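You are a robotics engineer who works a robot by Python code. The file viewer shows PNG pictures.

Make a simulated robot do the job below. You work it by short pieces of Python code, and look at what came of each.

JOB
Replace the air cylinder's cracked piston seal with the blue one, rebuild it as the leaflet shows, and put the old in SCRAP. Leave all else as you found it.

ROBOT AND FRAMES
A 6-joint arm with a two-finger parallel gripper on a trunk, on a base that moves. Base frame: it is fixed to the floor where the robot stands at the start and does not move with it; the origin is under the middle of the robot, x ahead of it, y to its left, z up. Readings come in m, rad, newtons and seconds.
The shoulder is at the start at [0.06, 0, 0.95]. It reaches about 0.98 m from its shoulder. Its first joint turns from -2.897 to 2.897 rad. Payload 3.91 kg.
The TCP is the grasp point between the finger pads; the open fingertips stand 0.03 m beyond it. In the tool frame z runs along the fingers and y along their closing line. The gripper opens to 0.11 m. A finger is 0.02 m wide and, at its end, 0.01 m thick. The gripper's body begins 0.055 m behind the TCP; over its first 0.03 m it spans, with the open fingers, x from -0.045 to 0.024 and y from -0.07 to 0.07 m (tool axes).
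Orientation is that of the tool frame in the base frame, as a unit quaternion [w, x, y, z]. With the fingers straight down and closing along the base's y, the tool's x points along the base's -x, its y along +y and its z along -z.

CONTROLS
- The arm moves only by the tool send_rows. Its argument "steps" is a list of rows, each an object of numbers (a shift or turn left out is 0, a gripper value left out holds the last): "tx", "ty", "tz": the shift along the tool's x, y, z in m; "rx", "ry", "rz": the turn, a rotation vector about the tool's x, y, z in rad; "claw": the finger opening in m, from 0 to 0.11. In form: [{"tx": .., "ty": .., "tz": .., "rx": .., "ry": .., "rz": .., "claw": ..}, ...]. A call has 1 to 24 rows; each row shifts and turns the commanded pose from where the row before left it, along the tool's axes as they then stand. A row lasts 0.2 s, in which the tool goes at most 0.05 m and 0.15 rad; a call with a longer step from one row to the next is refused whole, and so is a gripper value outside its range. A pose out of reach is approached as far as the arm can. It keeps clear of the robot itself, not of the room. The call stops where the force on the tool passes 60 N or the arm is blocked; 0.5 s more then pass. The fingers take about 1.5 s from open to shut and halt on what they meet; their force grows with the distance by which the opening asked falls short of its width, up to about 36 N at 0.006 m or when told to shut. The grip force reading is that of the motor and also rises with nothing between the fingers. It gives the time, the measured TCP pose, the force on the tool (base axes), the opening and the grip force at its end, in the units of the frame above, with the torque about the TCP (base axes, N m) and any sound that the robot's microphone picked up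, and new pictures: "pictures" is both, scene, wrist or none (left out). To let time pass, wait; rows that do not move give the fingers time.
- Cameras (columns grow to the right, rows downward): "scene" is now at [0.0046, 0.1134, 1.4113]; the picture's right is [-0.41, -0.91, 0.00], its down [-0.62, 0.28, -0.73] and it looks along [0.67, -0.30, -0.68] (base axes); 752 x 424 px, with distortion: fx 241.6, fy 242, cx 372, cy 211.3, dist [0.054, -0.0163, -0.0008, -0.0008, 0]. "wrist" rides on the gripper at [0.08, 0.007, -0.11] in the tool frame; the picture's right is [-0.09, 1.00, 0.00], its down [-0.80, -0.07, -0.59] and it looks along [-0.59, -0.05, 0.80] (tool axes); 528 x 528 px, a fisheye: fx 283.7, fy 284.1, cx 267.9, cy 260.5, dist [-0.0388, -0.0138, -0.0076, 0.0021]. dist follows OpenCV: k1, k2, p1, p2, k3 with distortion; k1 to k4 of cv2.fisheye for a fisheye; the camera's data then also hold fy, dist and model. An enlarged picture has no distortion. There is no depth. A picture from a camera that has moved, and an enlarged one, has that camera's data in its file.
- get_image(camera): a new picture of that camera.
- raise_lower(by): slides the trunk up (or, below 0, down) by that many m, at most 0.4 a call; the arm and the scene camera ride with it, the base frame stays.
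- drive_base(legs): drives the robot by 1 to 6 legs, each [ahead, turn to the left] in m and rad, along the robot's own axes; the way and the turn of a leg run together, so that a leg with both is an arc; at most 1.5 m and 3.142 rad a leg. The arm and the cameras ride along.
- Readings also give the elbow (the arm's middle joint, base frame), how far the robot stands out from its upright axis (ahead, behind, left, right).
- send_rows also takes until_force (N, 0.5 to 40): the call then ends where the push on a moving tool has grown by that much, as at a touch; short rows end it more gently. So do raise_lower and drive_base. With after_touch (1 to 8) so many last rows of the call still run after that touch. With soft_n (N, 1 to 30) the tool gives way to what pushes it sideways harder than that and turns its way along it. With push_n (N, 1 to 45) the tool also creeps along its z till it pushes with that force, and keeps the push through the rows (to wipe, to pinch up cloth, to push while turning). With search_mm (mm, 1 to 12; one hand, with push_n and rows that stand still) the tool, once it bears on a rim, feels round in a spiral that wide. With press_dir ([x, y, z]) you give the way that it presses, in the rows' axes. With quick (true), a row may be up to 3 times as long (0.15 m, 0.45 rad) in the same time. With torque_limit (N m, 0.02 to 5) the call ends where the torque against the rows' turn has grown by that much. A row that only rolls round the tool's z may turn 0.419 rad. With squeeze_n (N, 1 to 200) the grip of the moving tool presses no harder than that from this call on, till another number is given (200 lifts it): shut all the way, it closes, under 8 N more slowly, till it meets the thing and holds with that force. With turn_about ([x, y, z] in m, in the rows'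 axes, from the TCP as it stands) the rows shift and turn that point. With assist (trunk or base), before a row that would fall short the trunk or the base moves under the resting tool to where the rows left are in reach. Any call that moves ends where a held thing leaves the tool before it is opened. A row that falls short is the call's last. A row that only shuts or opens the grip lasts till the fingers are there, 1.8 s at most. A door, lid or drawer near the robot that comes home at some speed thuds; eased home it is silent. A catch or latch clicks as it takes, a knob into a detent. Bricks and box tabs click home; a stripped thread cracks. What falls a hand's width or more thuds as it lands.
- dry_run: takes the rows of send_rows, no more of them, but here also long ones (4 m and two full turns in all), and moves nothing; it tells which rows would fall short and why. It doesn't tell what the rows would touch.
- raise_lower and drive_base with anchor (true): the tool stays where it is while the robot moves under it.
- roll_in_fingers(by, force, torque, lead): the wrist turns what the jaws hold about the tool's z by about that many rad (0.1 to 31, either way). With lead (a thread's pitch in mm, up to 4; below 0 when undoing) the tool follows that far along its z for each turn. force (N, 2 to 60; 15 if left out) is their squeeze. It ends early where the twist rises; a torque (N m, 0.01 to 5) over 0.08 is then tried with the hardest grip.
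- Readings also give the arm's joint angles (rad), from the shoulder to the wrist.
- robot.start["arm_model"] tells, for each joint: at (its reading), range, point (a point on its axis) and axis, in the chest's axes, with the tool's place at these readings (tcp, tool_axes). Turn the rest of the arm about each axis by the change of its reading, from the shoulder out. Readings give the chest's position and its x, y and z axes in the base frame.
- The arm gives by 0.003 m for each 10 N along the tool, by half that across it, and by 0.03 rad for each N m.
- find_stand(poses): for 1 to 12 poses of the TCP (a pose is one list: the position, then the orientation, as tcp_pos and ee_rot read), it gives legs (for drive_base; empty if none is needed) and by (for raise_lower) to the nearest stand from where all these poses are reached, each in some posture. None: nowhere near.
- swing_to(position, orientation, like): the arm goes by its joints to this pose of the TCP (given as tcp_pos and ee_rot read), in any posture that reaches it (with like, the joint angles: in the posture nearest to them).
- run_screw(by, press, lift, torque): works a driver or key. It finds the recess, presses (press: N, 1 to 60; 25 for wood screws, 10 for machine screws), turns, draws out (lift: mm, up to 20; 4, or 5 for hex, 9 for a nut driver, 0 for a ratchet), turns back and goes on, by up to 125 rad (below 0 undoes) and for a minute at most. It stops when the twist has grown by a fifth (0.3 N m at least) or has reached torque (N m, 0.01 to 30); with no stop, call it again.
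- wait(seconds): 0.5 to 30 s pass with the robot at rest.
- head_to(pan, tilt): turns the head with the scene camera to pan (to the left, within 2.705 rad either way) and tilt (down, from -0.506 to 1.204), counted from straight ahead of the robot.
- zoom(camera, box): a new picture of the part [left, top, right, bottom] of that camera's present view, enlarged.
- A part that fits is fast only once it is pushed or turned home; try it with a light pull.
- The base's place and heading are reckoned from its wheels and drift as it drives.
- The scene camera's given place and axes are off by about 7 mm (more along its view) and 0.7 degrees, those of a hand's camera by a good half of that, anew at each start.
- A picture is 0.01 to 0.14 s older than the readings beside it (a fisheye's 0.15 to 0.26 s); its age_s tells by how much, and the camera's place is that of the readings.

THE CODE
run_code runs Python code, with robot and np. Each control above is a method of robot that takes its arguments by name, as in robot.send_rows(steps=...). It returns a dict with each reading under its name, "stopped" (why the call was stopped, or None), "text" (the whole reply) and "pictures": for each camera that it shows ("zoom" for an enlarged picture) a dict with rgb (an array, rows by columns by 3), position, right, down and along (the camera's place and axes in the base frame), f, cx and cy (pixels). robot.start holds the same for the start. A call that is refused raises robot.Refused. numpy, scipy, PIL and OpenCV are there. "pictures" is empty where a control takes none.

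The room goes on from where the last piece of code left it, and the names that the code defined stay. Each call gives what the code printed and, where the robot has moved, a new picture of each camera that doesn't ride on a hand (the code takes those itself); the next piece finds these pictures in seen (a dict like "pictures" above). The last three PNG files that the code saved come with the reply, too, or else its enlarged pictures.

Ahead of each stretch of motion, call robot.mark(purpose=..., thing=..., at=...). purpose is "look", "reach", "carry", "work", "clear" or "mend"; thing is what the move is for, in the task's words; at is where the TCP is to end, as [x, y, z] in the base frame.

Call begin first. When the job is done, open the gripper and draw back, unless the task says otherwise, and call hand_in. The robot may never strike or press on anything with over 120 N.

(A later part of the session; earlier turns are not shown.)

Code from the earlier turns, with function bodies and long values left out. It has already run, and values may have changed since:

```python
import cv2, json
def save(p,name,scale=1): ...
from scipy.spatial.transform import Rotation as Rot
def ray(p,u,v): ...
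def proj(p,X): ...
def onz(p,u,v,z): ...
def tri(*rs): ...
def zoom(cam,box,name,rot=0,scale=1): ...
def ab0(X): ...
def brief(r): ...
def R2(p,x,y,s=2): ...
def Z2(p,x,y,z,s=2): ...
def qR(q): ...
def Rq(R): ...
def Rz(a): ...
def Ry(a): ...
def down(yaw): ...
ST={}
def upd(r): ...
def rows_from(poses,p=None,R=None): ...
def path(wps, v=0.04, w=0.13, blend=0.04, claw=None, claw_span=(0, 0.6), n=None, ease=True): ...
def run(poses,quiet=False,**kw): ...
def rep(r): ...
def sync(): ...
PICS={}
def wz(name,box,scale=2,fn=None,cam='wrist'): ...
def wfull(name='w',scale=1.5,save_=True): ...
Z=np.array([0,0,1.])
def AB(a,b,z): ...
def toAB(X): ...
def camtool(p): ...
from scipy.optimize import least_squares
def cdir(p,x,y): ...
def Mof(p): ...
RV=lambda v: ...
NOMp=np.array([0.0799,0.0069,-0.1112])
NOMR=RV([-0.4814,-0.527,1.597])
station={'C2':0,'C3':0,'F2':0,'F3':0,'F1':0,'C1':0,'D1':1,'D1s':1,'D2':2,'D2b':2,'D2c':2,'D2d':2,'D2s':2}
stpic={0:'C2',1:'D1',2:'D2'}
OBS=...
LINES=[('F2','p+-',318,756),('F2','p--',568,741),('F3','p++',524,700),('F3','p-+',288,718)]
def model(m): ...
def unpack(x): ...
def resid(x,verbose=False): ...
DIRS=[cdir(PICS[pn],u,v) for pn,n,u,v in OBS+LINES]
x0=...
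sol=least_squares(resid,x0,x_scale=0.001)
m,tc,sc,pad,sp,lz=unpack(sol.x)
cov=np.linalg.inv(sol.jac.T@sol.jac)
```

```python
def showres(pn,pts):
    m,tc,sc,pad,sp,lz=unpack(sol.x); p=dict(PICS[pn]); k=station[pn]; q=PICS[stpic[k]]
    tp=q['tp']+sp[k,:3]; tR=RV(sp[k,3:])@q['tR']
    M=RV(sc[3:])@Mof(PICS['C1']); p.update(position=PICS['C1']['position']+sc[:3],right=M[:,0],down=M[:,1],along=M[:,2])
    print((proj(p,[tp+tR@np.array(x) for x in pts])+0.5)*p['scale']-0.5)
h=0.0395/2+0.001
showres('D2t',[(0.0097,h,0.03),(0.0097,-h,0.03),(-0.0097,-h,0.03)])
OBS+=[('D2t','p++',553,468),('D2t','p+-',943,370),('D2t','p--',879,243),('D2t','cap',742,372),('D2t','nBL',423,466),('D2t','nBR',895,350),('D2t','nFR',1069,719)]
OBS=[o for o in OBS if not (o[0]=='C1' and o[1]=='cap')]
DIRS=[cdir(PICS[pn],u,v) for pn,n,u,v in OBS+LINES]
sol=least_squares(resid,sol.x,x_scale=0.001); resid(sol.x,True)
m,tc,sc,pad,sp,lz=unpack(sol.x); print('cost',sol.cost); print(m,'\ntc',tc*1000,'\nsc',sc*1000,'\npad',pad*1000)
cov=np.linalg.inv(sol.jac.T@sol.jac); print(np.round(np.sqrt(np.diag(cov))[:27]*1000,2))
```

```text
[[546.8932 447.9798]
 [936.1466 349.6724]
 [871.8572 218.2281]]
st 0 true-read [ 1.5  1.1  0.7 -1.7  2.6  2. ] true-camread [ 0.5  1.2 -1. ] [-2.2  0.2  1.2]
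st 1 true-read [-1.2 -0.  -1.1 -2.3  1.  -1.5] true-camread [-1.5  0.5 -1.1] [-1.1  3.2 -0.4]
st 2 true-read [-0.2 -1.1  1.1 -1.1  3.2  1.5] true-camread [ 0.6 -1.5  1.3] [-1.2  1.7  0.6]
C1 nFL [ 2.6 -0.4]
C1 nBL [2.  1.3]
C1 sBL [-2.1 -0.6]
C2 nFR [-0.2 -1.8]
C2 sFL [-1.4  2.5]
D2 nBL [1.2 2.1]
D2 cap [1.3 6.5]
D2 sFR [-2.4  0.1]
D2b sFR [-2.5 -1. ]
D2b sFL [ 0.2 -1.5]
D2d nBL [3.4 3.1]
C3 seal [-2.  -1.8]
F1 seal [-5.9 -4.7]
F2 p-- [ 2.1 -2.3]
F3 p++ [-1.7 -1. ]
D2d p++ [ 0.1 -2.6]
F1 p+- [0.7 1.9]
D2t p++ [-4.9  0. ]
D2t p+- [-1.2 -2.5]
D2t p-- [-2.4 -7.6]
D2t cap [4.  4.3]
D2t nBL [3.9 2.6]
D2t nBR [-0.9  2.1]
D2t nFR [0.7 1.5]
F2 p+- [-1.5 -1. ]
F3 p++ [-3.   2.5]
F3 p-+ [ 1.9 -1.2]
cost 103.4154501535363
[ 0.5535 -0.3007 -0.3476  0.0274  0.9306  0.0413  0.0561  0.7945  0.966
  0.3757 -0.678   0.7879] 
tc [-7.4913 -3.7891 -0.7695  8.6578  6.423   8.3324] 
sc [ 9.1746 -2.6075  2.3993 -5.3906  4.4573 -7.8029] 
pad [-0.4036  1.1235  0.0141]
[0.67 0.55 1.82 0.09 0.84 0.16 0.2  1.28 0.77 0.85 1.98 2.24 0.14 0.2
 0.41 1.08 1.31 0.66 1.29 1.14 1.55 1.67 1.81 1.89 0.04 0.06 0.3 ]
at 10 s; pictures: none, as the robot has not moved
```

```python
for n in ['nBL','nBR','nFR']:
    a=[cdir(PICS[o[0]],o[2],o[3]) for o in OBS if o[1]==n and o[0] in ('C1','D2t')]
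    print(n,(a[1][:2]/a[1][2]-a[0][:2]/a[0][2])*1000)
p=wz('C1b',[338,218,412,290],2,cam='scene',fn='tmp.png')
a=cv2.cvtColor(PICS['C1']['rgb'],cv2.COLOR_RGB2GRAY).astype(np.float32); b=cv2.cvtColor(p['rgb'],cv2.COLOR_RGB2GRAY).astype(np.float32)
for sl in [(slice(290,410),slice(240,540)),(slice(0,120),slice(0,200))]:
    print(cv2.phaseCorrelate(a[sl],b[sl]))
for n in ['C1','C1b','D2t','F1','D2','D2b','D2c','D2d']: print(n,PICS[n]['f'],PICS[n]['cx'],PICS[n]['cy'],PICS[n]['rgb'].shape)
import os; os.remove('tmp.png')
```

```text
nBL [0.0249 0.0036]
nBR [ 0.3067 -0.0657]
nFR [ 0.0585 -0.3735]
((0.09520551817615797, 0.03884369750289096), 0.977401039759318)
((0.13249735316239253, -0.015318927104644331), 0.9974663725694021)
C1 1420.0 358.2 -39.4 (421, 752, 3)
C1b 1420.0 358.2 -39.4 (421, 752, 3)
D2t 2830.4 352.6 38.1 (421, 752, 3)
F1 1060.5 -335.4 200.4 (421, 752, 3)
D2 781.6 256.5 443.6 (528, 528, 3)
D2b 933.9 286.1 689.4 (528, 528, 3)
D2c 1969.7 501.9 555.2 (528, 528, 3)
D2d 1969.7 -78.9 594.5 (528, 528, 3)
at 10 s; pictures: 038_zoom.png
```

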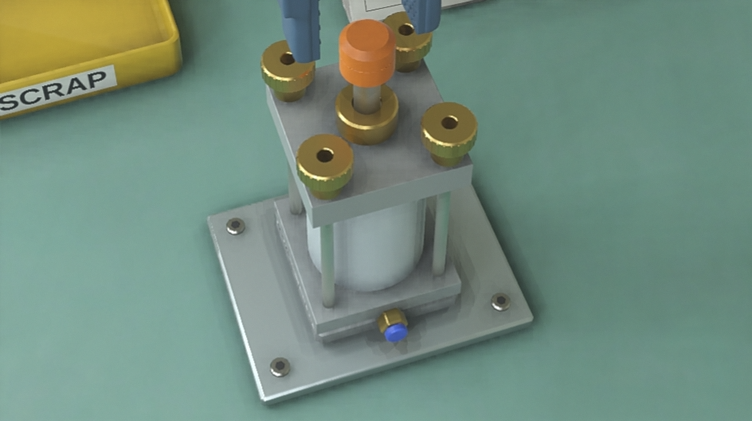

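```python
FREE=['nFL','nFR','nBL','nBR','cap']
def resid(x,verbose=False):
    off=x[-2*len(FREE):].reshape(-1,2)
    m,tc,sc,pad,sp,lz=unpack(x); D=model(m); out=list(off.ravel()/0.00025)
    for n,o in zip(FREE,off): D[n]=D[n]+np.r_[o,0]
    cp=NOMp+tc[:3]; cR=NOMR@RV(tc[3:]); T={}
    for k,n in stpic.items():
        p=PICS[n]; tp=p['tp']+sp[k,:3]; tR=RV(sp[k,3:])@p['tR']; T[k]=(tp,tR)
        out+=list(sp[k,:3]/0.0012)+list(sp[k,3:]/0.003)
        R2_=Mof(p)@NOMR.T; p2=p['position']-R2_@NOMp
        out+=list((tp-p2)/0.0012)+list(Rot.from_matrix(tR@R2_.T).as_rotvec()/0.003)
        if verbose: print('st',k,'true-read',np.round(sp[k]*1000,1),'true-camread',np.round((tp-p2)*1000,1),np.round(Rot.from_matrix(tR@R2_.T).as_rotvec()*1000,1))
    out+=list(tc[:3]/0.003)+list(tc[3:]/0.006)+list(sc[:3]/0.006)+list(sc[3:]/0.01)+list(pad/np.array([0.0003,0.001,0.0003]))
    for i,(pn,n,u,v) in enumerate(OBS+LINES):
        p=PICS[pn]; tp,tR=T[station[pn]]
        if n[0]=='p':
            zz=0.03+pad[2] if i<len(OBS) else lz[i-len(OBS)]
            X=tp+tR@np.array([(0.01+pad[0])*(1 if n[1]=='+' else -1),(p['w']/2+pad[1])*(1 if n[2]=='+' else -1),zz])
        else: X=D[n]
        if p['cam']=='wrist': o=tp+tR@cp; M=tR@cR
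        else: o=PICS['C1']['position']+sc[:3]; M=RV(sc[3:])@Mof(PICS['C1'])
        c=M.T@(X-o); f=p['f']*p['scale']; d=DIRS[i]
        e=(c[:2]/c[2]-d[:2]/d[2])*c[2]
        sg=np.hypot(1.2*c[2]/f,0.0003 if n[0]=='p' else 0.0006 if n=='seal' else 0.00007)
        out+=list(e/sg)
        if verbose and np.abs(e/sg).max()>1.3: print(pn,n,np.round(e*1000,2))
    if verbose: print('off',off.ravel()*1000)
    return np.array(out)
sol=least_squares(resid,np.r_[sol.x,np.zeros(10)],x_scale=0.001); resid(sol.x,True)
m,tc,sc,pad,sp,lz=unpack(sol.x); print('cost',sol.cost); print(m,'\ntc',tc*1000,'\nsc',sc*1000,'\npad',pad*1000)
cov=np.linalg.inv(sol.jac.T@sol.jac); print(np.round(np.sqrt(np.diag(cov))[:27]*1000,2))
tp=PICS['D2']['tp']+sp[2,:3]; print('cap rel. to tcp',model(m)['cap']-tp)
```

```text
st 0 true-read [ 1.   0.7  0.4 -1.2  1.9  1.6] true-camread [ 0.   0.9 -1.2] [-1.7 -0.6  0.8]
st 1 true-read [-1.1 -0.2 -1.2  0.1 -0.6 -1.7] true-camread [-1.5  0.3 -1.2] [ 1.3  1.6 -0.6]
st 2 true-read [ 0.3 -0.6  1.5  0.5  2.6  1.9] true-camread [ 1.1 -1.   1.6] [0.4 1.1 1. ]
C2 sFL [-0.19  0.69]
D2 cap [0.09 0.41]
F1 seal [-0.34 -0.97]
F2 p-- [ 0.34 -0.51]
D2t p++ [-1.03 -0.31]
D2t p+- [-0.29 -0.59]
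D2t p-- [-0.4  -1.13]
D2t cap [0.15 0.26]
D2t nBL [0.2  0.14]
off [ 0.0605  0.0493  0.0954 -0.0747 -0.0338 -0.0117  0.0081 -0.0749 -0.2868
  0.2129]
cost 57.01300469116297
[ 0.5543 -0.3004 -0.3482  0.0277  0.93    0.0416  0.0565  0.7931  0.9661
  0.3748 -0.6796  0.7869] 
tc [-7.131  -3.1842 -2.0093  8.5345  3.3526  7.1493] 
sc [ 5.6635 -2.1443  3.5917 -4.582   0.7101 -5.303 ] 
pad [-0.3314  1.4021  0.0291]
[0.77 0.62 2.42 0.14 0.95 0.17 0.23 1.43 0.93 0.99 2.33 2.49 0.32 0.31
 0.6  1.5  1.87 1.61 1.5  1.37 1.67 1.69 1.93 2.31 0.11 0.17 0.3 ]
cap rel. to tcp [ 0.0039 -0.0073 -0.0428]
at 10 s; pictures: none, as the robot has not moved
```

```python
YAW=-0.348; C=np.array([0.5532,-0.3006,0.]); A=np.array([np.cos(YAW),np.sin(YAW),0]); B=np.array([-np.sin(YAW),np.cos(YAW),0])
def hold(claw,n=1): return [(ST['cp'].copy(),ST['cR'].copy(),claw)]*n
robot.mark(purpose='reach',thing='orange rod cap',at=list(AB(0,0,0.977)))
r=run(path([(AB(0,0,0.995),down(YAW)),(AB(0,0,0.977),down(YAW))],v=0.012,blend=0.008))
p=wz('E0',[190,120,350,290],2)
r=run(hold(0.0),squeeze_n=25)
r=upd(robot.wait(seconds=0.5)); rep(r)
p=wz('E1',[190,120,350,290],2)
q=wz('E1s',[352,208,396,244],2,cam='scene')
```

```text
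t 11.2 | stop None | tcp [0.554, -0.3001, 0.9761] err mm [ 0.8  0.5 -0.9] mrad [2. 2. 4.] | F [-0.1, -0.6, 0.1] M [0.03, 0.01, -0.01] | w 0.0395 ff 0.0 | j [-0.773, 0.175, 0.0, 1.929, 0.002, 1.04, 0.101] 
t 12.7 | stop None | tcp [0.5531, -0.2992, 0.9776] err mm [-0.1  1.4  0.6] mrad [5. 3. 4.] | F [-0.4, 0.1, 0.0] M [-0.02, -0.02, 0.04] | w 0.0233 ff 20.6 | j [-0.773, 0.175, 0.0, 1.927, 0.002, 1.044, 0.103] 
t 13.2 | stop None | tcp [0.5531, -0.2992, 0.9776] err mm [-0.1  1.4  0.6] mrad [5. 3. 4.] | F [0.1, 0.5, -0.4] M [-0.02, 0.01, 0.03] | w 0.0233 ff 21.4 | j [-0.773, 0.175, 0.0, 1.927, 0.002, 1.044, 0.103]
at 13 s; pictures: scene, E0.png, E1.png, E1s.png
```

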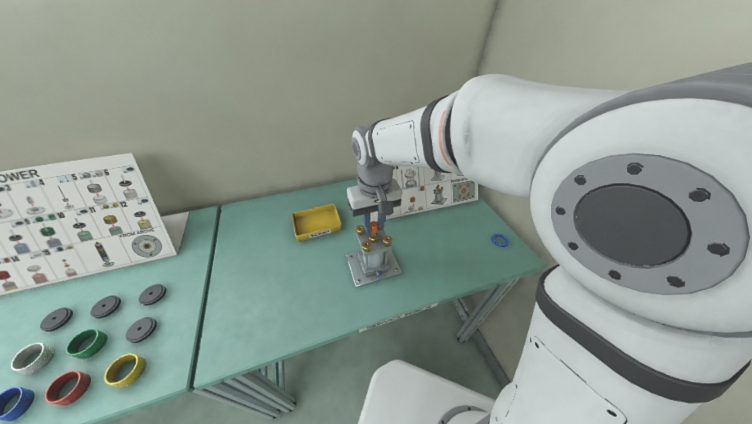

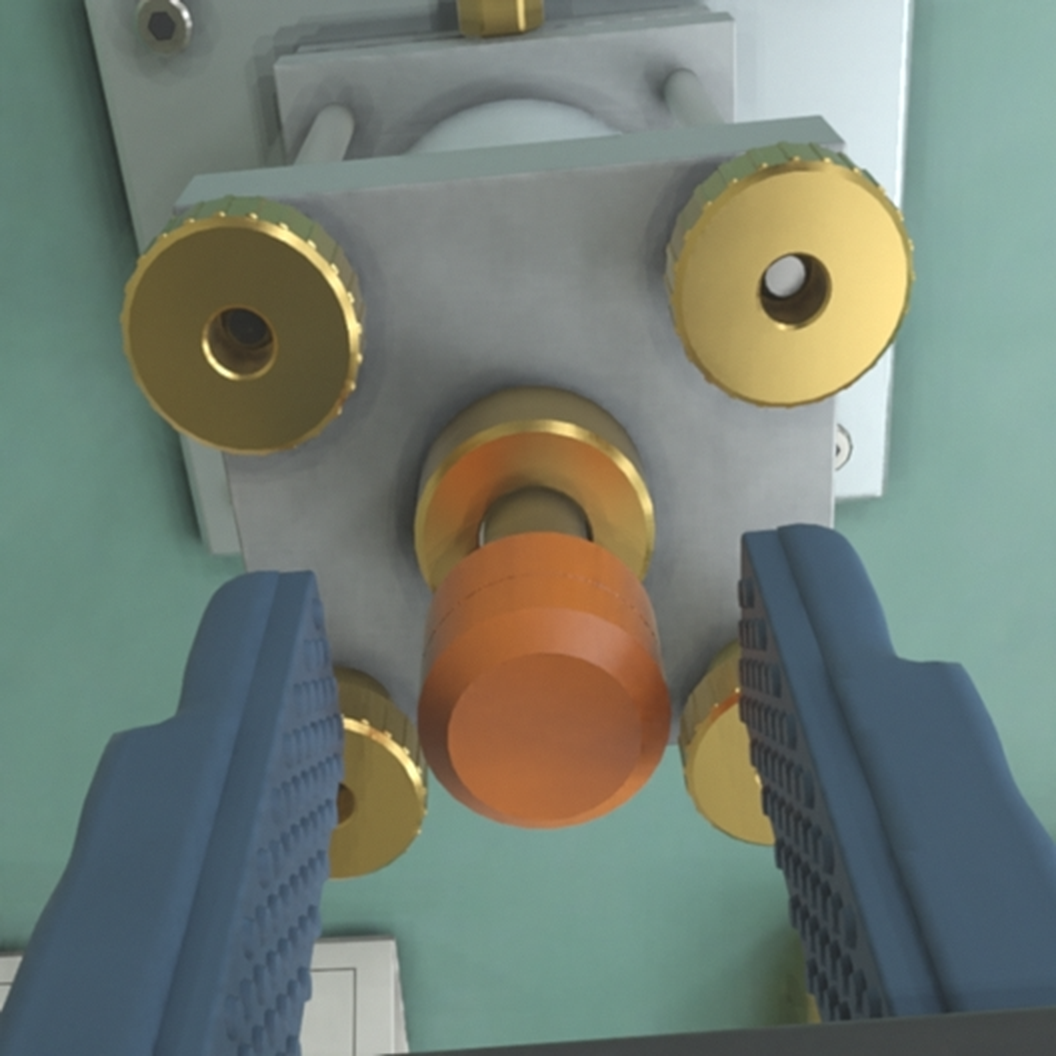

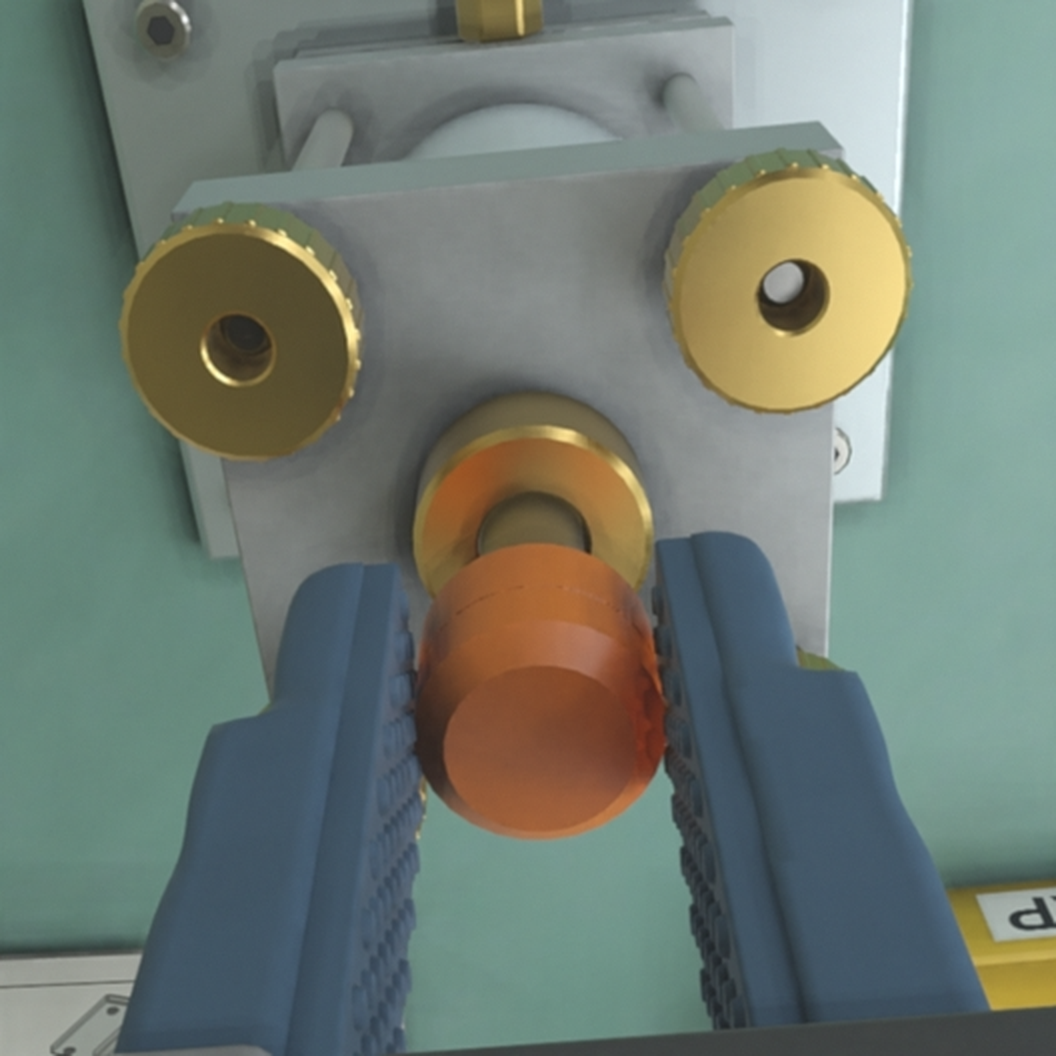

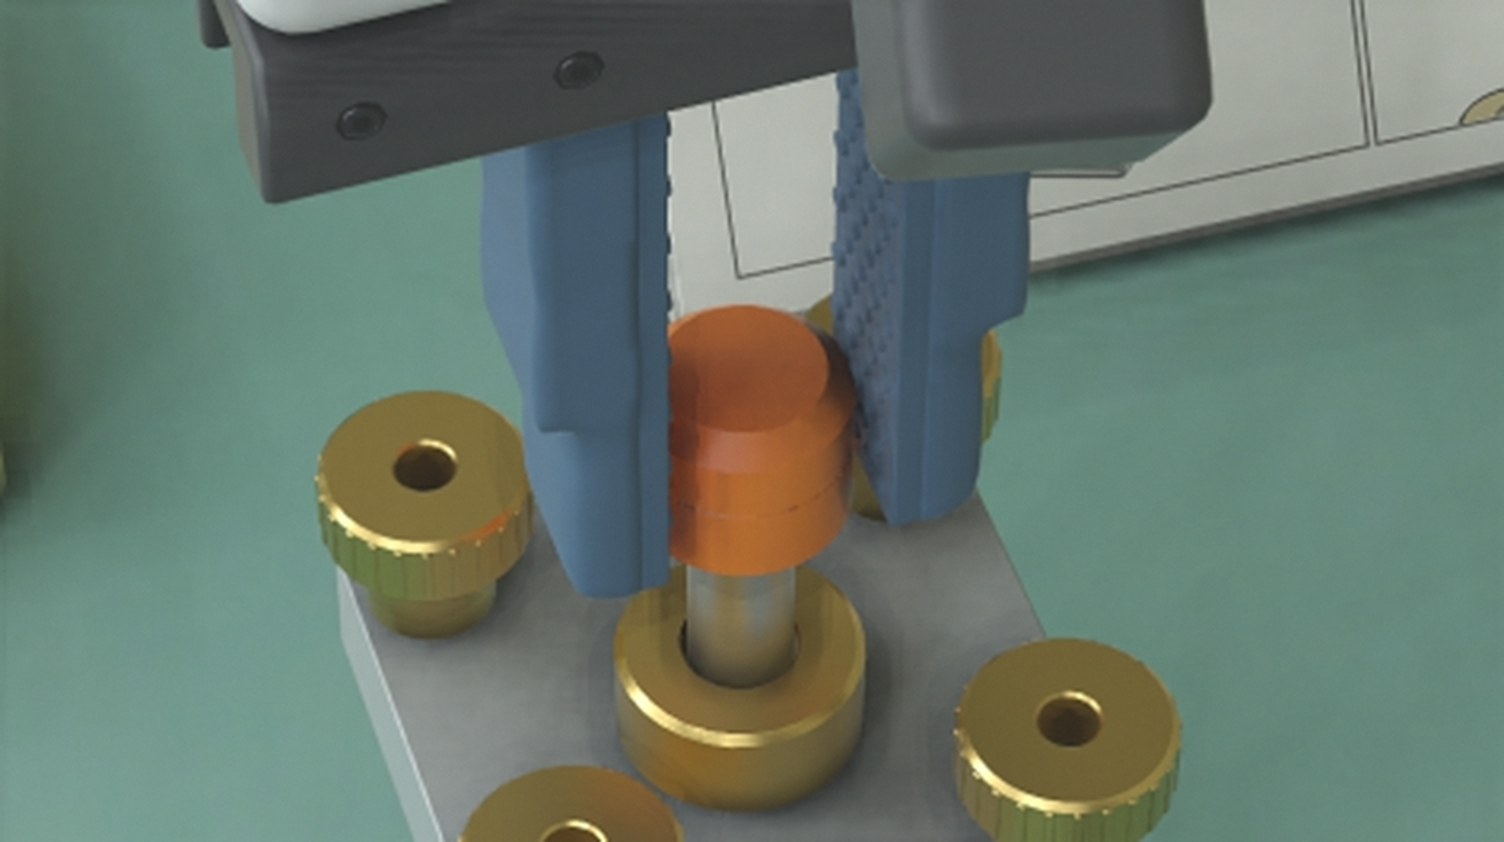

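```python
robot.mark(purpose='work',thing='orange rod cap',at=list(AB(0,0,1.002)))
r=run(path([(AB(0,0,1.002),down(YAW))],v=0.005),until_force=22)
print(r['text'])
p=wz('E2',[190,120,350,290],2)
q=wz('E2s',[345,200,403,250],2,cam='scene')
```

```text
t 15.2 | stop None | tcp [0.5536, -0.3011, 1.0018] err mm [ 0.4 -0.5 -0.2] mrad [3. 4. 4.] | F [-0.5, 0.6, -3.4] M [0.01, 0.07, 0.0] | w 0.0233 ff 21.1 | j [-0.773, 0.152, 0.0, 1.885, 0.002, 1.11, 0.101] 
time: 15.2
tcp_pos: [0.5536, -0.3011, 1.0018]
ee_rot: [-0.002, 0.171, 0.985, 0.001]
ft_force: [-0.5, 0.6, -3.4]
moment: [0.01, 0.07, 0.0]
width: 0.0233
finger_force: 21.1
joint angles: [-0.773, 0.152, 0.0, 1.885, 0.002, 1.11, 0.101]
elbow: [0.2173, -0.2159, 1.3368]
joints allow a turn about the tool's z of: [2.793, -2.967]
trunk travel left (down, up): [-0.375, 0.235]
robot x, y, heading: [0.0906, -0.14, -1.013]
stands out: [0.436, 0.26, 0.37, 0.263]
chest position: [0.0898, -0.1421, 0.9482]
chest axes: [[0.5278, -0.8494, -0.0002], [0.8494, 0.5278, -0.0002], [0.0003, -0.0001, 1.0]]
head pan, tilt: [0.351, 0.799]
at 15 s; pictures: scene, E2.png, E2s.png
```

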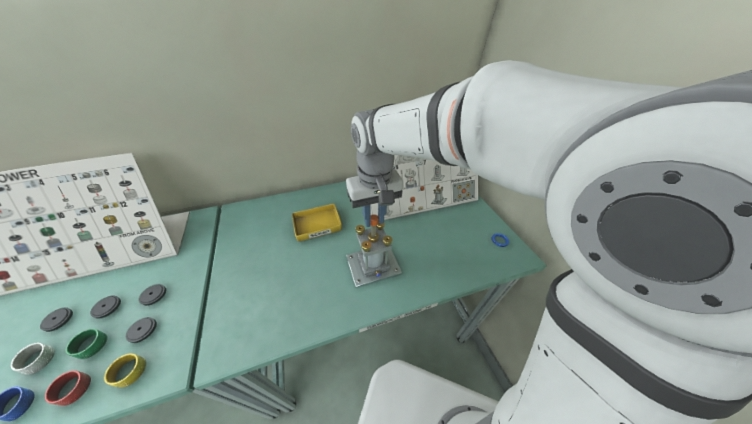

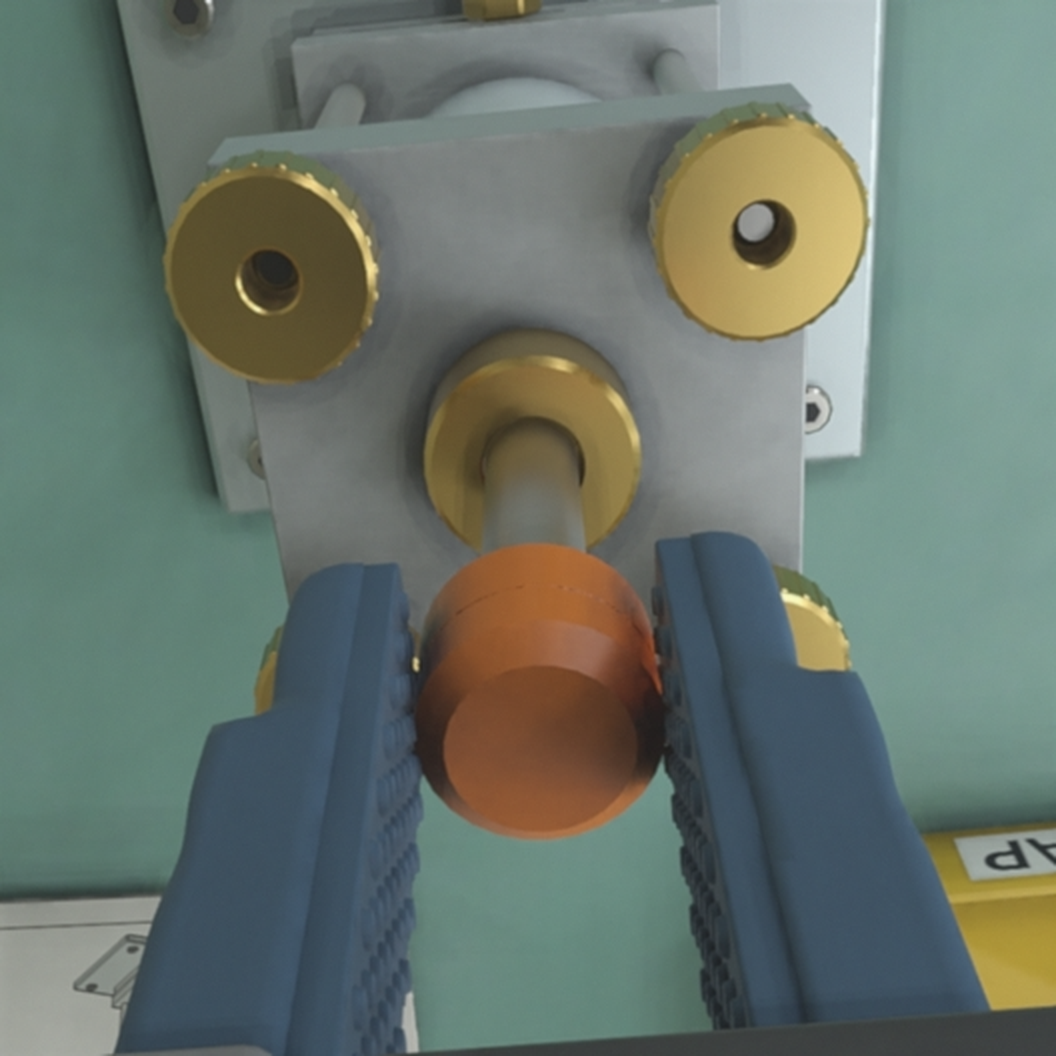

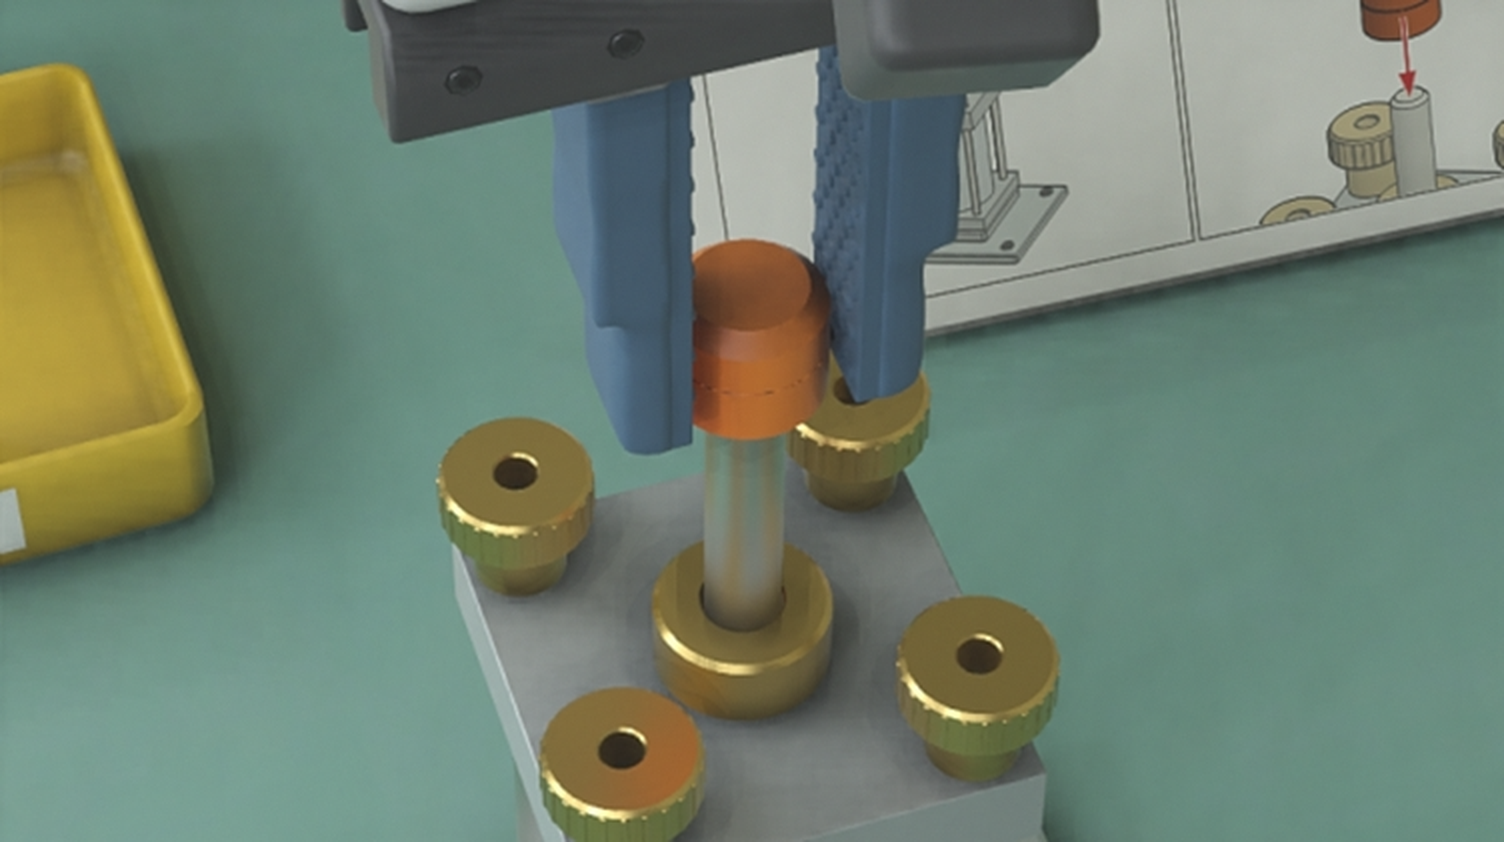

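```python
robot.mark(purpose='work',thing='orange rod cap',at=list(AB(0,0,1.05)))
r=run(path([(AB(0,0,1.05),down(YAW))],v=0.005),until_force=22)
print(r['text'])
p=wz('E3',[190,120,350,290],2)
q=wz('E3s',[338,185,410,255],2,cam='scene')
```

```text
t 18.1 | stop None | tcp [0.5544, -0.3, 1.0489] err mm [ 1.2  0.6 -1.1] mrad [2. 2. 4.] | F [-0.1, -0.1, 1.1] M [0.0, 0.04, -0.01] | w 0.0233 ff 21.5 | j [-0.773, 0.115, 0.0, 1.794, 0.002, 1.234, 0.103] 
time: 18.1
tcp_pos: [0.5544, -0.3, 1.0489]
ee_rot: [-0.001, 0.171, 0.985, 0.001]
ft_force: [-0.1, -0.1, 1.1]
moment: [0.0, 0.04, -0.01]
width: 0.0233
finger_force: 21.5
joint angles: [-0.773, 0.115, 0.0, 1.794, 0.002, 1.234, 0.103]
elbow: [0.2044, -0.2122, 1.3421]
joints allow a turn about the tool's z of: [2.793, -2.967]
trunk travel left (down, up): [-0.375, 0.235]
robot x, y, heading: [0.0906, -0.14, -1.013]
stands out: [0.434, 0.26, 0.37, 0.263]
chest position: [0.0896, -0.142, 0.9482]
chest axes: [[0.5278, -0.8494, 0.0], [0.8494, 0.5278, 0.0], [0.0, 0.0, 1.0]]
head pan, tilt: [0.351, 0.799]
heard: pop
at 18 s; pictures: scene, E3.png, E3s.png
```

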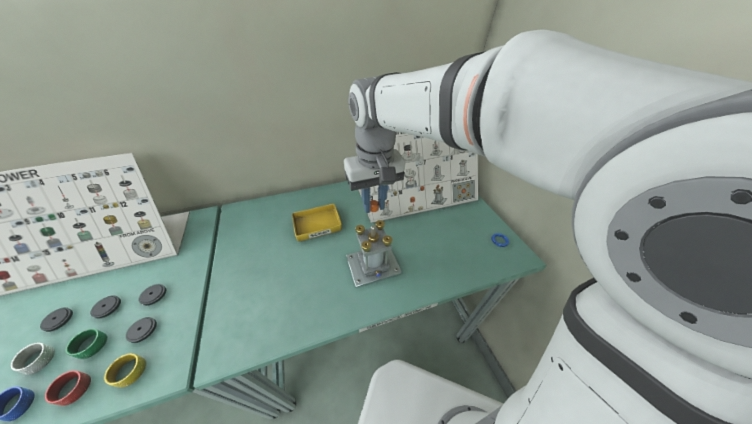

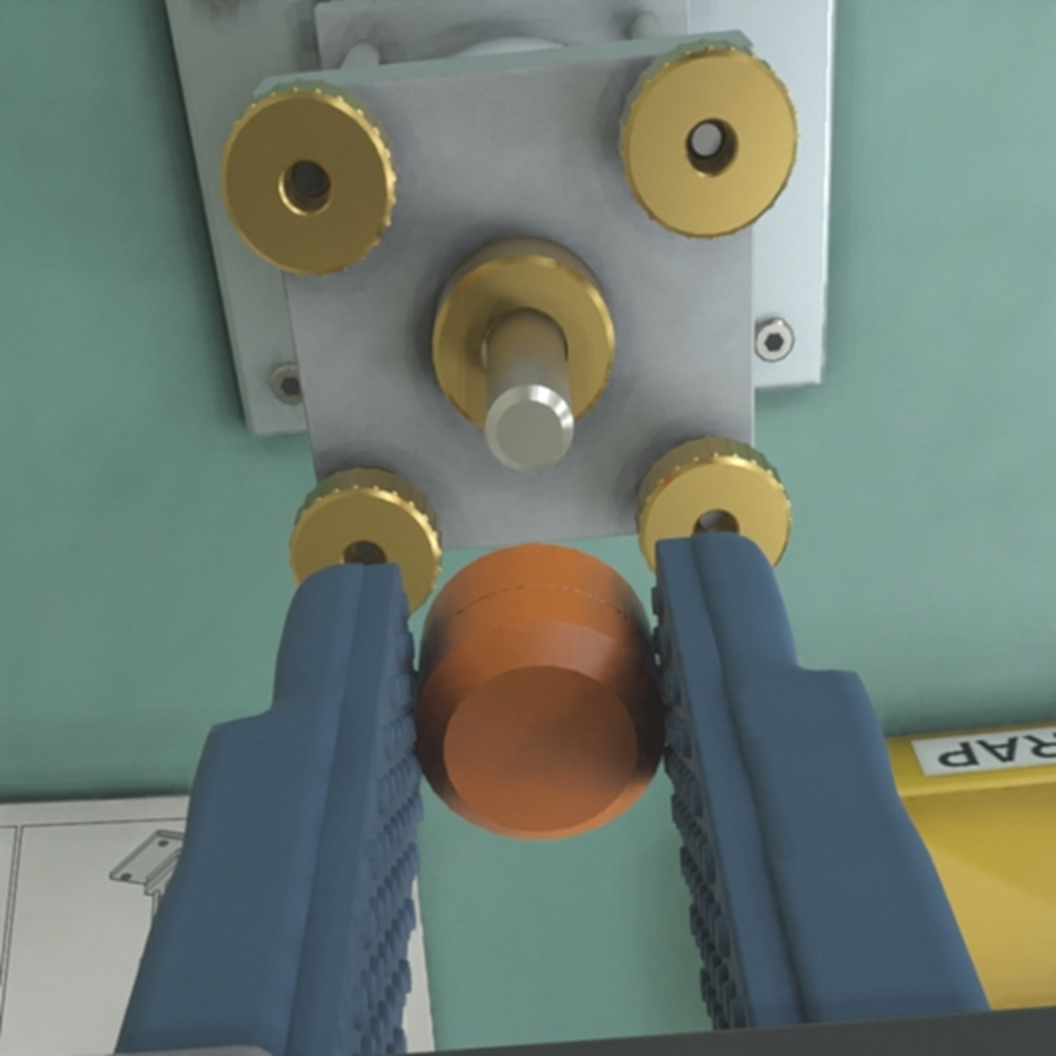

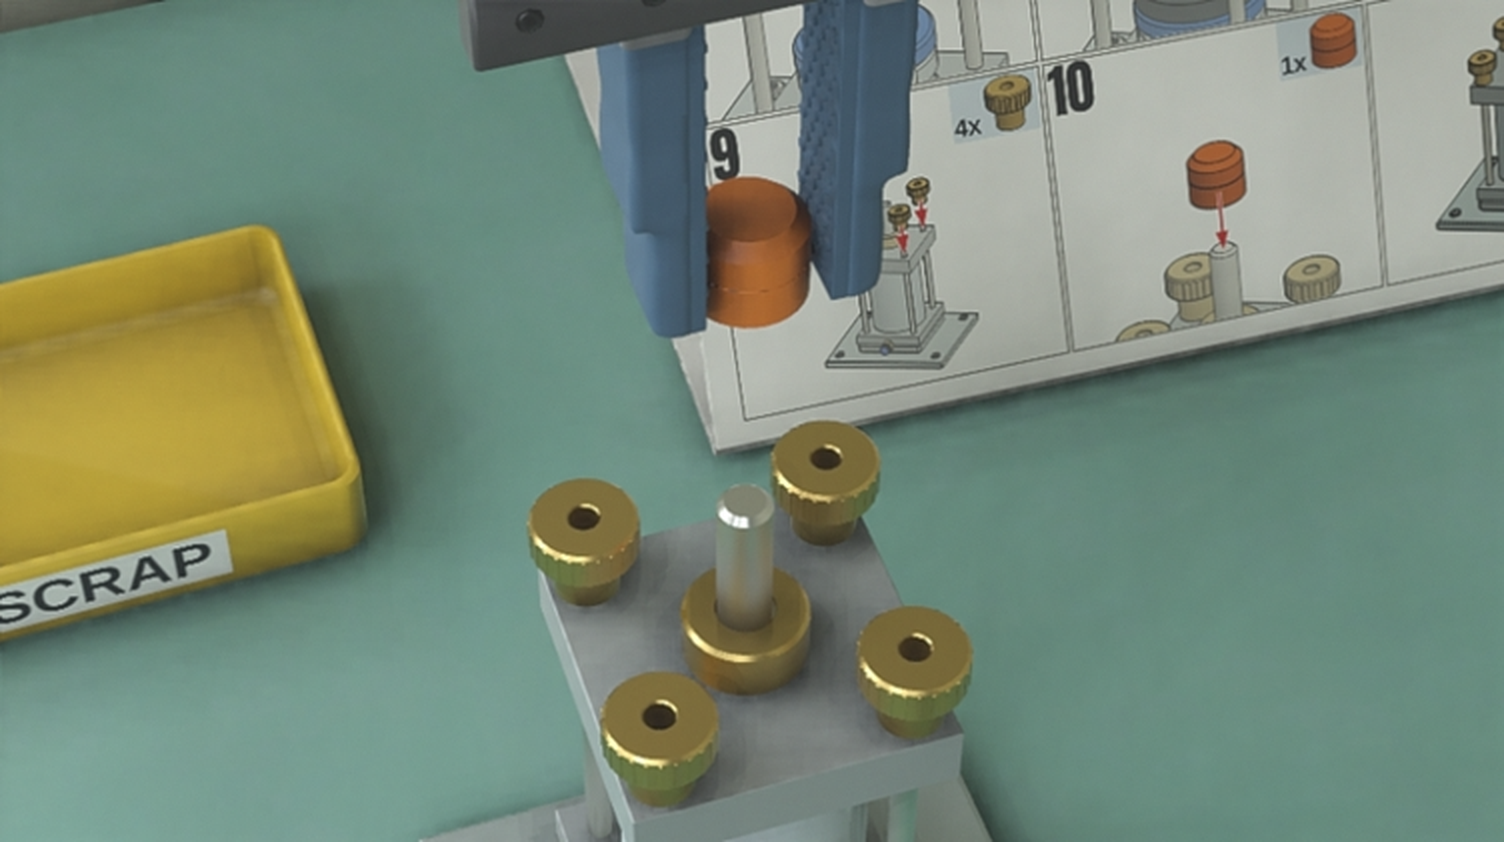

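```python
def rep(r):
    e=ST['p']-ST['cp']; er=Rot.from_matrix(ST['R']@ST['cR'].T).as_rotvec()
    extra=[l for l in r['text'].split('\n') if not l.startswith(('time','tcp_pos','ee_rot','ft_force','moment','width','finger_force','joint angles','elbow','joints allow','trunk travel','robot x','stands out','chest','head pan'))]
    print('t',r['time'],'| stop',r['stopped'],'| AB',toAB(ST['p']),'err mm',np.round(e*1000,1),'mrad',np.round(er*1000),'| F',r['ft_force'],'M',r['moment'],'| w',r['width'],'ff',r['finger_force'],'| j',r['joint angles'],extra)
def scal(p):
    m,tc,sc,pad,sp,lz=unpack(sol.x); p=dict(p); M=RV(sc[3:])@Mof(p); p.update(position=p['position']+sc[:3],right=M[:,0],down=M[:,1],along=M[:,2]); return p
q=scal(PICS['D2s'])
for uv,z in [((110,517),0.78),((473,420),0.78),((95,470),0.805),((468,375),0.805),((405,202),0.805),((55,283),0.805),((722,350),0.78)]:
    print(toAB(Z2(q,*uv,z)))
PARK={}
robot.mark(purpose='carry',thing='orange rod cap',at=list(AB(0.07,0.125,0.812)))
r=run(path([(AB(0.07,0.125,1.02),down(YAW)),(AB(0.07,0.125,0.83),down(YAW))],blend=0.07))
r=run(path([(AB(0.07,0.125,0.802),down(YAW))],v=0.002,ease=False),until_force=3)
print(r['text'])
p=wz('G1',[190,120,350,290],2)
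```

```text
[0.1601 0.201  0.78  ]
[0.1639 0.0572 0.78  ]
[0.1633 0.2009 0.805 ]
[0.1659 0.0565 0.805 ]
[0.27   0.0594 0.805 ]
[0.2676 0.2058 0.805 ]
[ 0.1686 -0.0496  0.78  ]
t 20.6 | stop None | AB [0.0694 0.1241 0.8291] err mm [-0.8 -0.6 -0.9] mrad [2. 2. 4.] | F [0.5, 1.2, 0.8] M [-0.04, 0.01, -0.02] | w 0.0233 ff 21.2 | j [-0.988, 0.572, 0.0, 1.773, 0.003, 0.799, 0.314] []
t 23.1 | stop stopped in row 10: the force on the tool changed by as much as was asked; the commanded pose now lies on the row's line, as far along as the tool got | AB [0.0692 0.1264 0.8129] err mm [-0.2  1.6 10.9] mrad [2. 2. 4.] | F [0.9, 0.8, 1.8] M [-0.01, 0.0, -0.03] | w 0.0233 ff 21.1 | j [-0.991, 0.599, 0.0, 1.778, 0.003, 0.768, 0.319] ["stopped in row 10: the force on the tool changed by as much as was asked; the commanded pose now lies on the row's line, as far along as the tool got"]
time: 23.1
tcp_pos: [0.6614, -0.2054, 0.8129]
ee_rot: [-0.001, 0.171, 0.985, 0.001]
ft_force: [0.9, 0.8, 1.8]
moment: [-0.01, 0.0, -0.03]
width: 0.0233
finger_force: 21.1
joint angles: [-0.991, 0.599, 0.0, 1.778, 0.003, 0.768, 0.319]
elbow: [0.3772, -0.1999, 1.2593]
joints allow a turn about the tool's z of: [2.618, -3.316]
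trunk travel left (down, up): [-0.375, 0.235]
robot x, y, heading: [0.0906, -0.14, -1.013]
stands out: [0.412, 0.26, 0.512, 0.263]
chest position: [0.0897, -0.1421, 0.9482]
chest axes: [[0.5277, -0.8494, 0.0], [0.8494, 0.5277, 0.0], [0.0, 0.0, 1.0]]
head pan, tilt: [0.351, 0.799]
stopped in row 10: the force on the tool changed by as much as was asked; the commanded pose now lies on the row's line, as far along as the tool got
at 23 s; pictures: scene, G1.png
```

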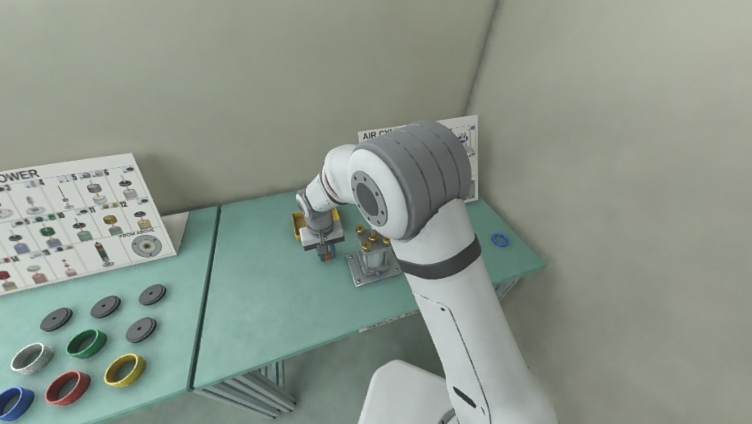

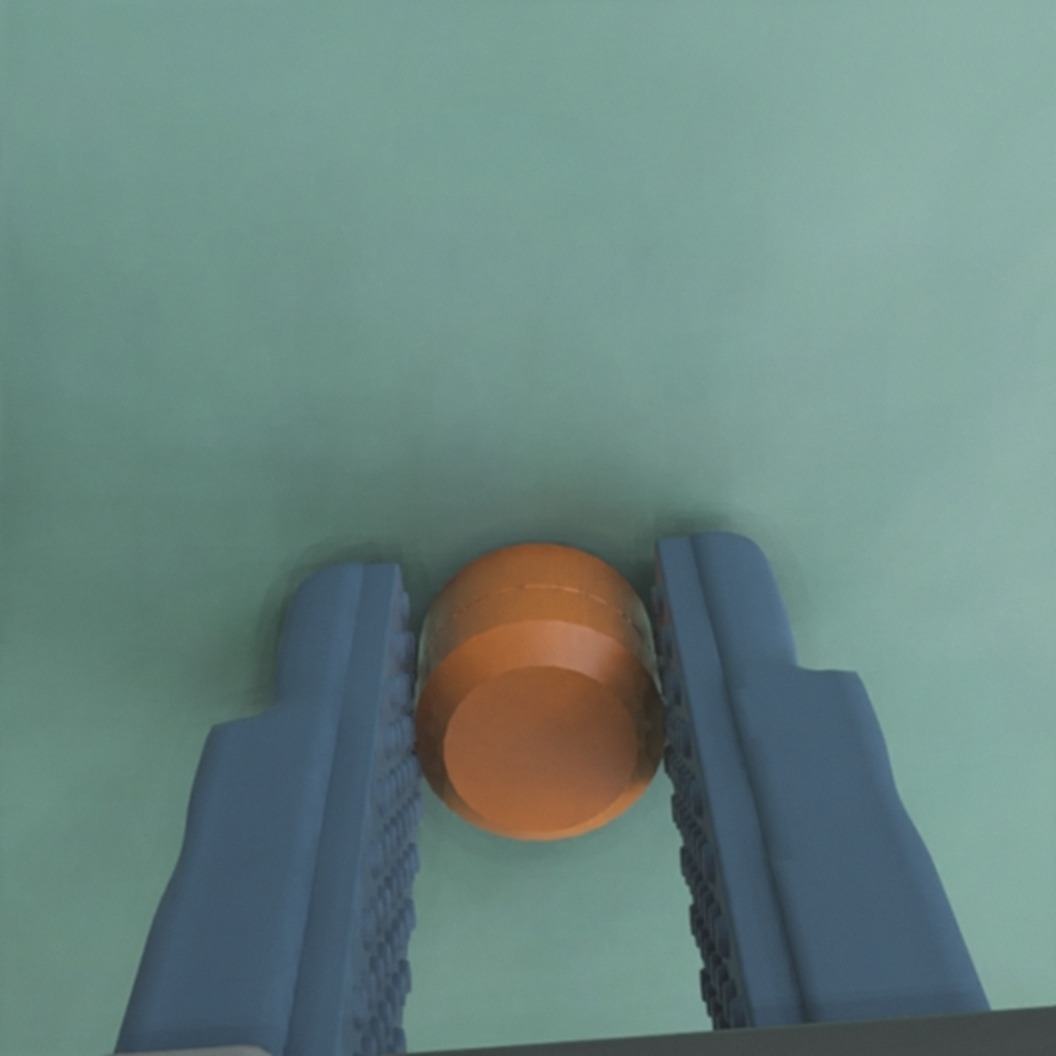

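```python
ST['cp'][2]=0.8129; PARK['cap']=(ST['cp'].copy(),ST['cR'].copy())
for (a,b,w_) in [(('F2',681,175),('F3',108,202),0.1101),(('D2c',501,312),('D2d',419,297),0.0395),(('E1',399,564),('E1',656,540),0.0233)]:
    da=cdir(PICS[a[0]],*a[1:]); db=cdir(PICS[b[0]],*b[1:]); ua=da[:2]/da[2]; ub=db[:2]/db[2]
    print(w_,ua,ub,np.linalg.norm(ua-ub),(ua+ub)/2)
station.update(E0=3,E1=4,E1s=4,E2=5,E2s=5,E3=6,E3s=6); stpic.update({3:'E0',4:'E1',5:'E2',6:'E3'})
OBS+=[('E0','nFR',240,343),('E0','nFL',795,290),('E0','sFR',162,25),('E0','cap',545,737),
('E1','nFR',238,349),('E1','nFL',793,297),('E1','sFR',161,30),('E1','p+-',399,564),('E1','p++',656,540),
('E1s','p++',668,583),('E1s','p+-',893,524),('E1s','nBL',424,466),('E1s','nFR',1069,719),
('E2','nFR',268,282),('E2','nFL',764,234),('E2','sFR',188,11),('E2','sBL',811,412),
('E2s','p++',692,443),('E2s','p+-',859,402),('E2s','nBL',515,471),('E2s','nFR',979,654),('E2s','nFL',621,748),
('E3','nFR',305,187),('E3','nFL',712,147),('E3','sBL',774,341),('E3','sBR',289,385),
('E3s','p++',705,331),('E3s','p+-',834,298),('E3s','nBL',584,516),('E3s','nBR',825,457),('E3s','nFL',659,715),('E3s','nFR',915,648)]
DIRS=[cdir(PICS[pn],u,v) for pn,n,u,v in OBS+LINES]
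x=np.r_[sol.x[:27+18],np.zeros(24),sol.x[27+18:]]
sol=least_squares(resid,x,x_scale=0.001); resid(sol.x,True)
m,tc,sc,pad,sp,lz=unpack(sol.x); print('cost',sol.cost); print(m,'\ntc',tc*1000,'\nsc',sc*1000,'\npad',pad*1000)
```

```text
0.1101 [-0.3543 -0.1822] [ 0.3845 -0.2478] 0.7416332021059392 [ 0.0151 -0.215 ]
0.0395 [-0.1278 -0.2028] [ 0.1463 -0.2266] 0.27507993769756034 [ 0.0093 -0.2147]
0.0233 [-0.0732 -0.2071] [ 0.0912 -0.2224] 0.1651216670821431 [ 0.009  -0.2148]
st 0 true-read [ 0.8  0.5  0.3 -1.1  2.   1.8] true-camread [-0.2  0.7 -1.4] [-1.6 -0.5  1. ]
st 1 true-read [-1.1  0.1 -0.5 -0.2 -0.6 -1.7] true-camread [-1.5  0.6 -0.5] [ 1.   1.6 -0.6]
st 2 true-read [ 0.7  0.   1.8 -0.5  2.4  1.7] true-camread [ 1.4 -0.4  1.9] [-0.5  1.   0.9]
st 3 true-read [ 0.2 -0.2  0.6  0.  -0.6 -0.5] true-camread [-0.8 -0.8 -0.4] [-0.1  1.1  0.1]
st 4 true-read [ 0.5 -0.7 -0.3 -0.3 -1.6  0.2] true-camread [ 0.1 -0.4  0.5] [ 1.7 -1.6  0.6]
st 5 true-read [ 0.4  0.7 -0.4  0.2  1.4 -0.8] true-camread [-0.8  0.8 -1.3] [-0.2  0.2 -0. ]
st 6 true-read [-0.  -0.   0.4  1.8  2.2  0.5] true-camread [ 0.  -0.7 -1. ] [ 0.5 -0.5 -0.1]
C1 sBL [-0.44 -0.16]
D2 cap [0.04 0.47]
D2 sFR [-0.35  0.05]
D2b sFR [-0.28 -0.14]
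F2 p-- [ 0.2 -0.5]
D2t p++ [-0.54 -1.07]
D2t p+- [-0.47 -1.15]
D2t p-- [-0.44 -1.5 ]
D2t cap [0.14 0.25]
E2 nFR [ 0.3  -0.13]
E2s p++ [-0.25  0.56]
E3 sBL [-0.39 -0.  ]
E3 sBR [ 0.46 -0.07]
E3s p+- [-0.15  0.59]
off [ 0.1258  0.128   0.1106 -0.1497 -0.0628 -0.0109  0.0183 -0.0307 -0.3042
  0.1878]
cost 91.01776436769096
[ 0.5555 -0.3002 -0.348   0.0279  0.9283  0.0419  0.0569  0.7907  0.9645
  0.3754 -0.6804  0.7854] 
tc [-7.5936 -3.3495 -0.9476  8.4478  4.3616  7.3636] 
sc [ 4.846  -1.2249  4.3202 -4.5131  0.6271 -3.5498] 
pad [-0.463   1.0786  0.0201]
at 23 s; pictures: none, as the robot has not moved
```

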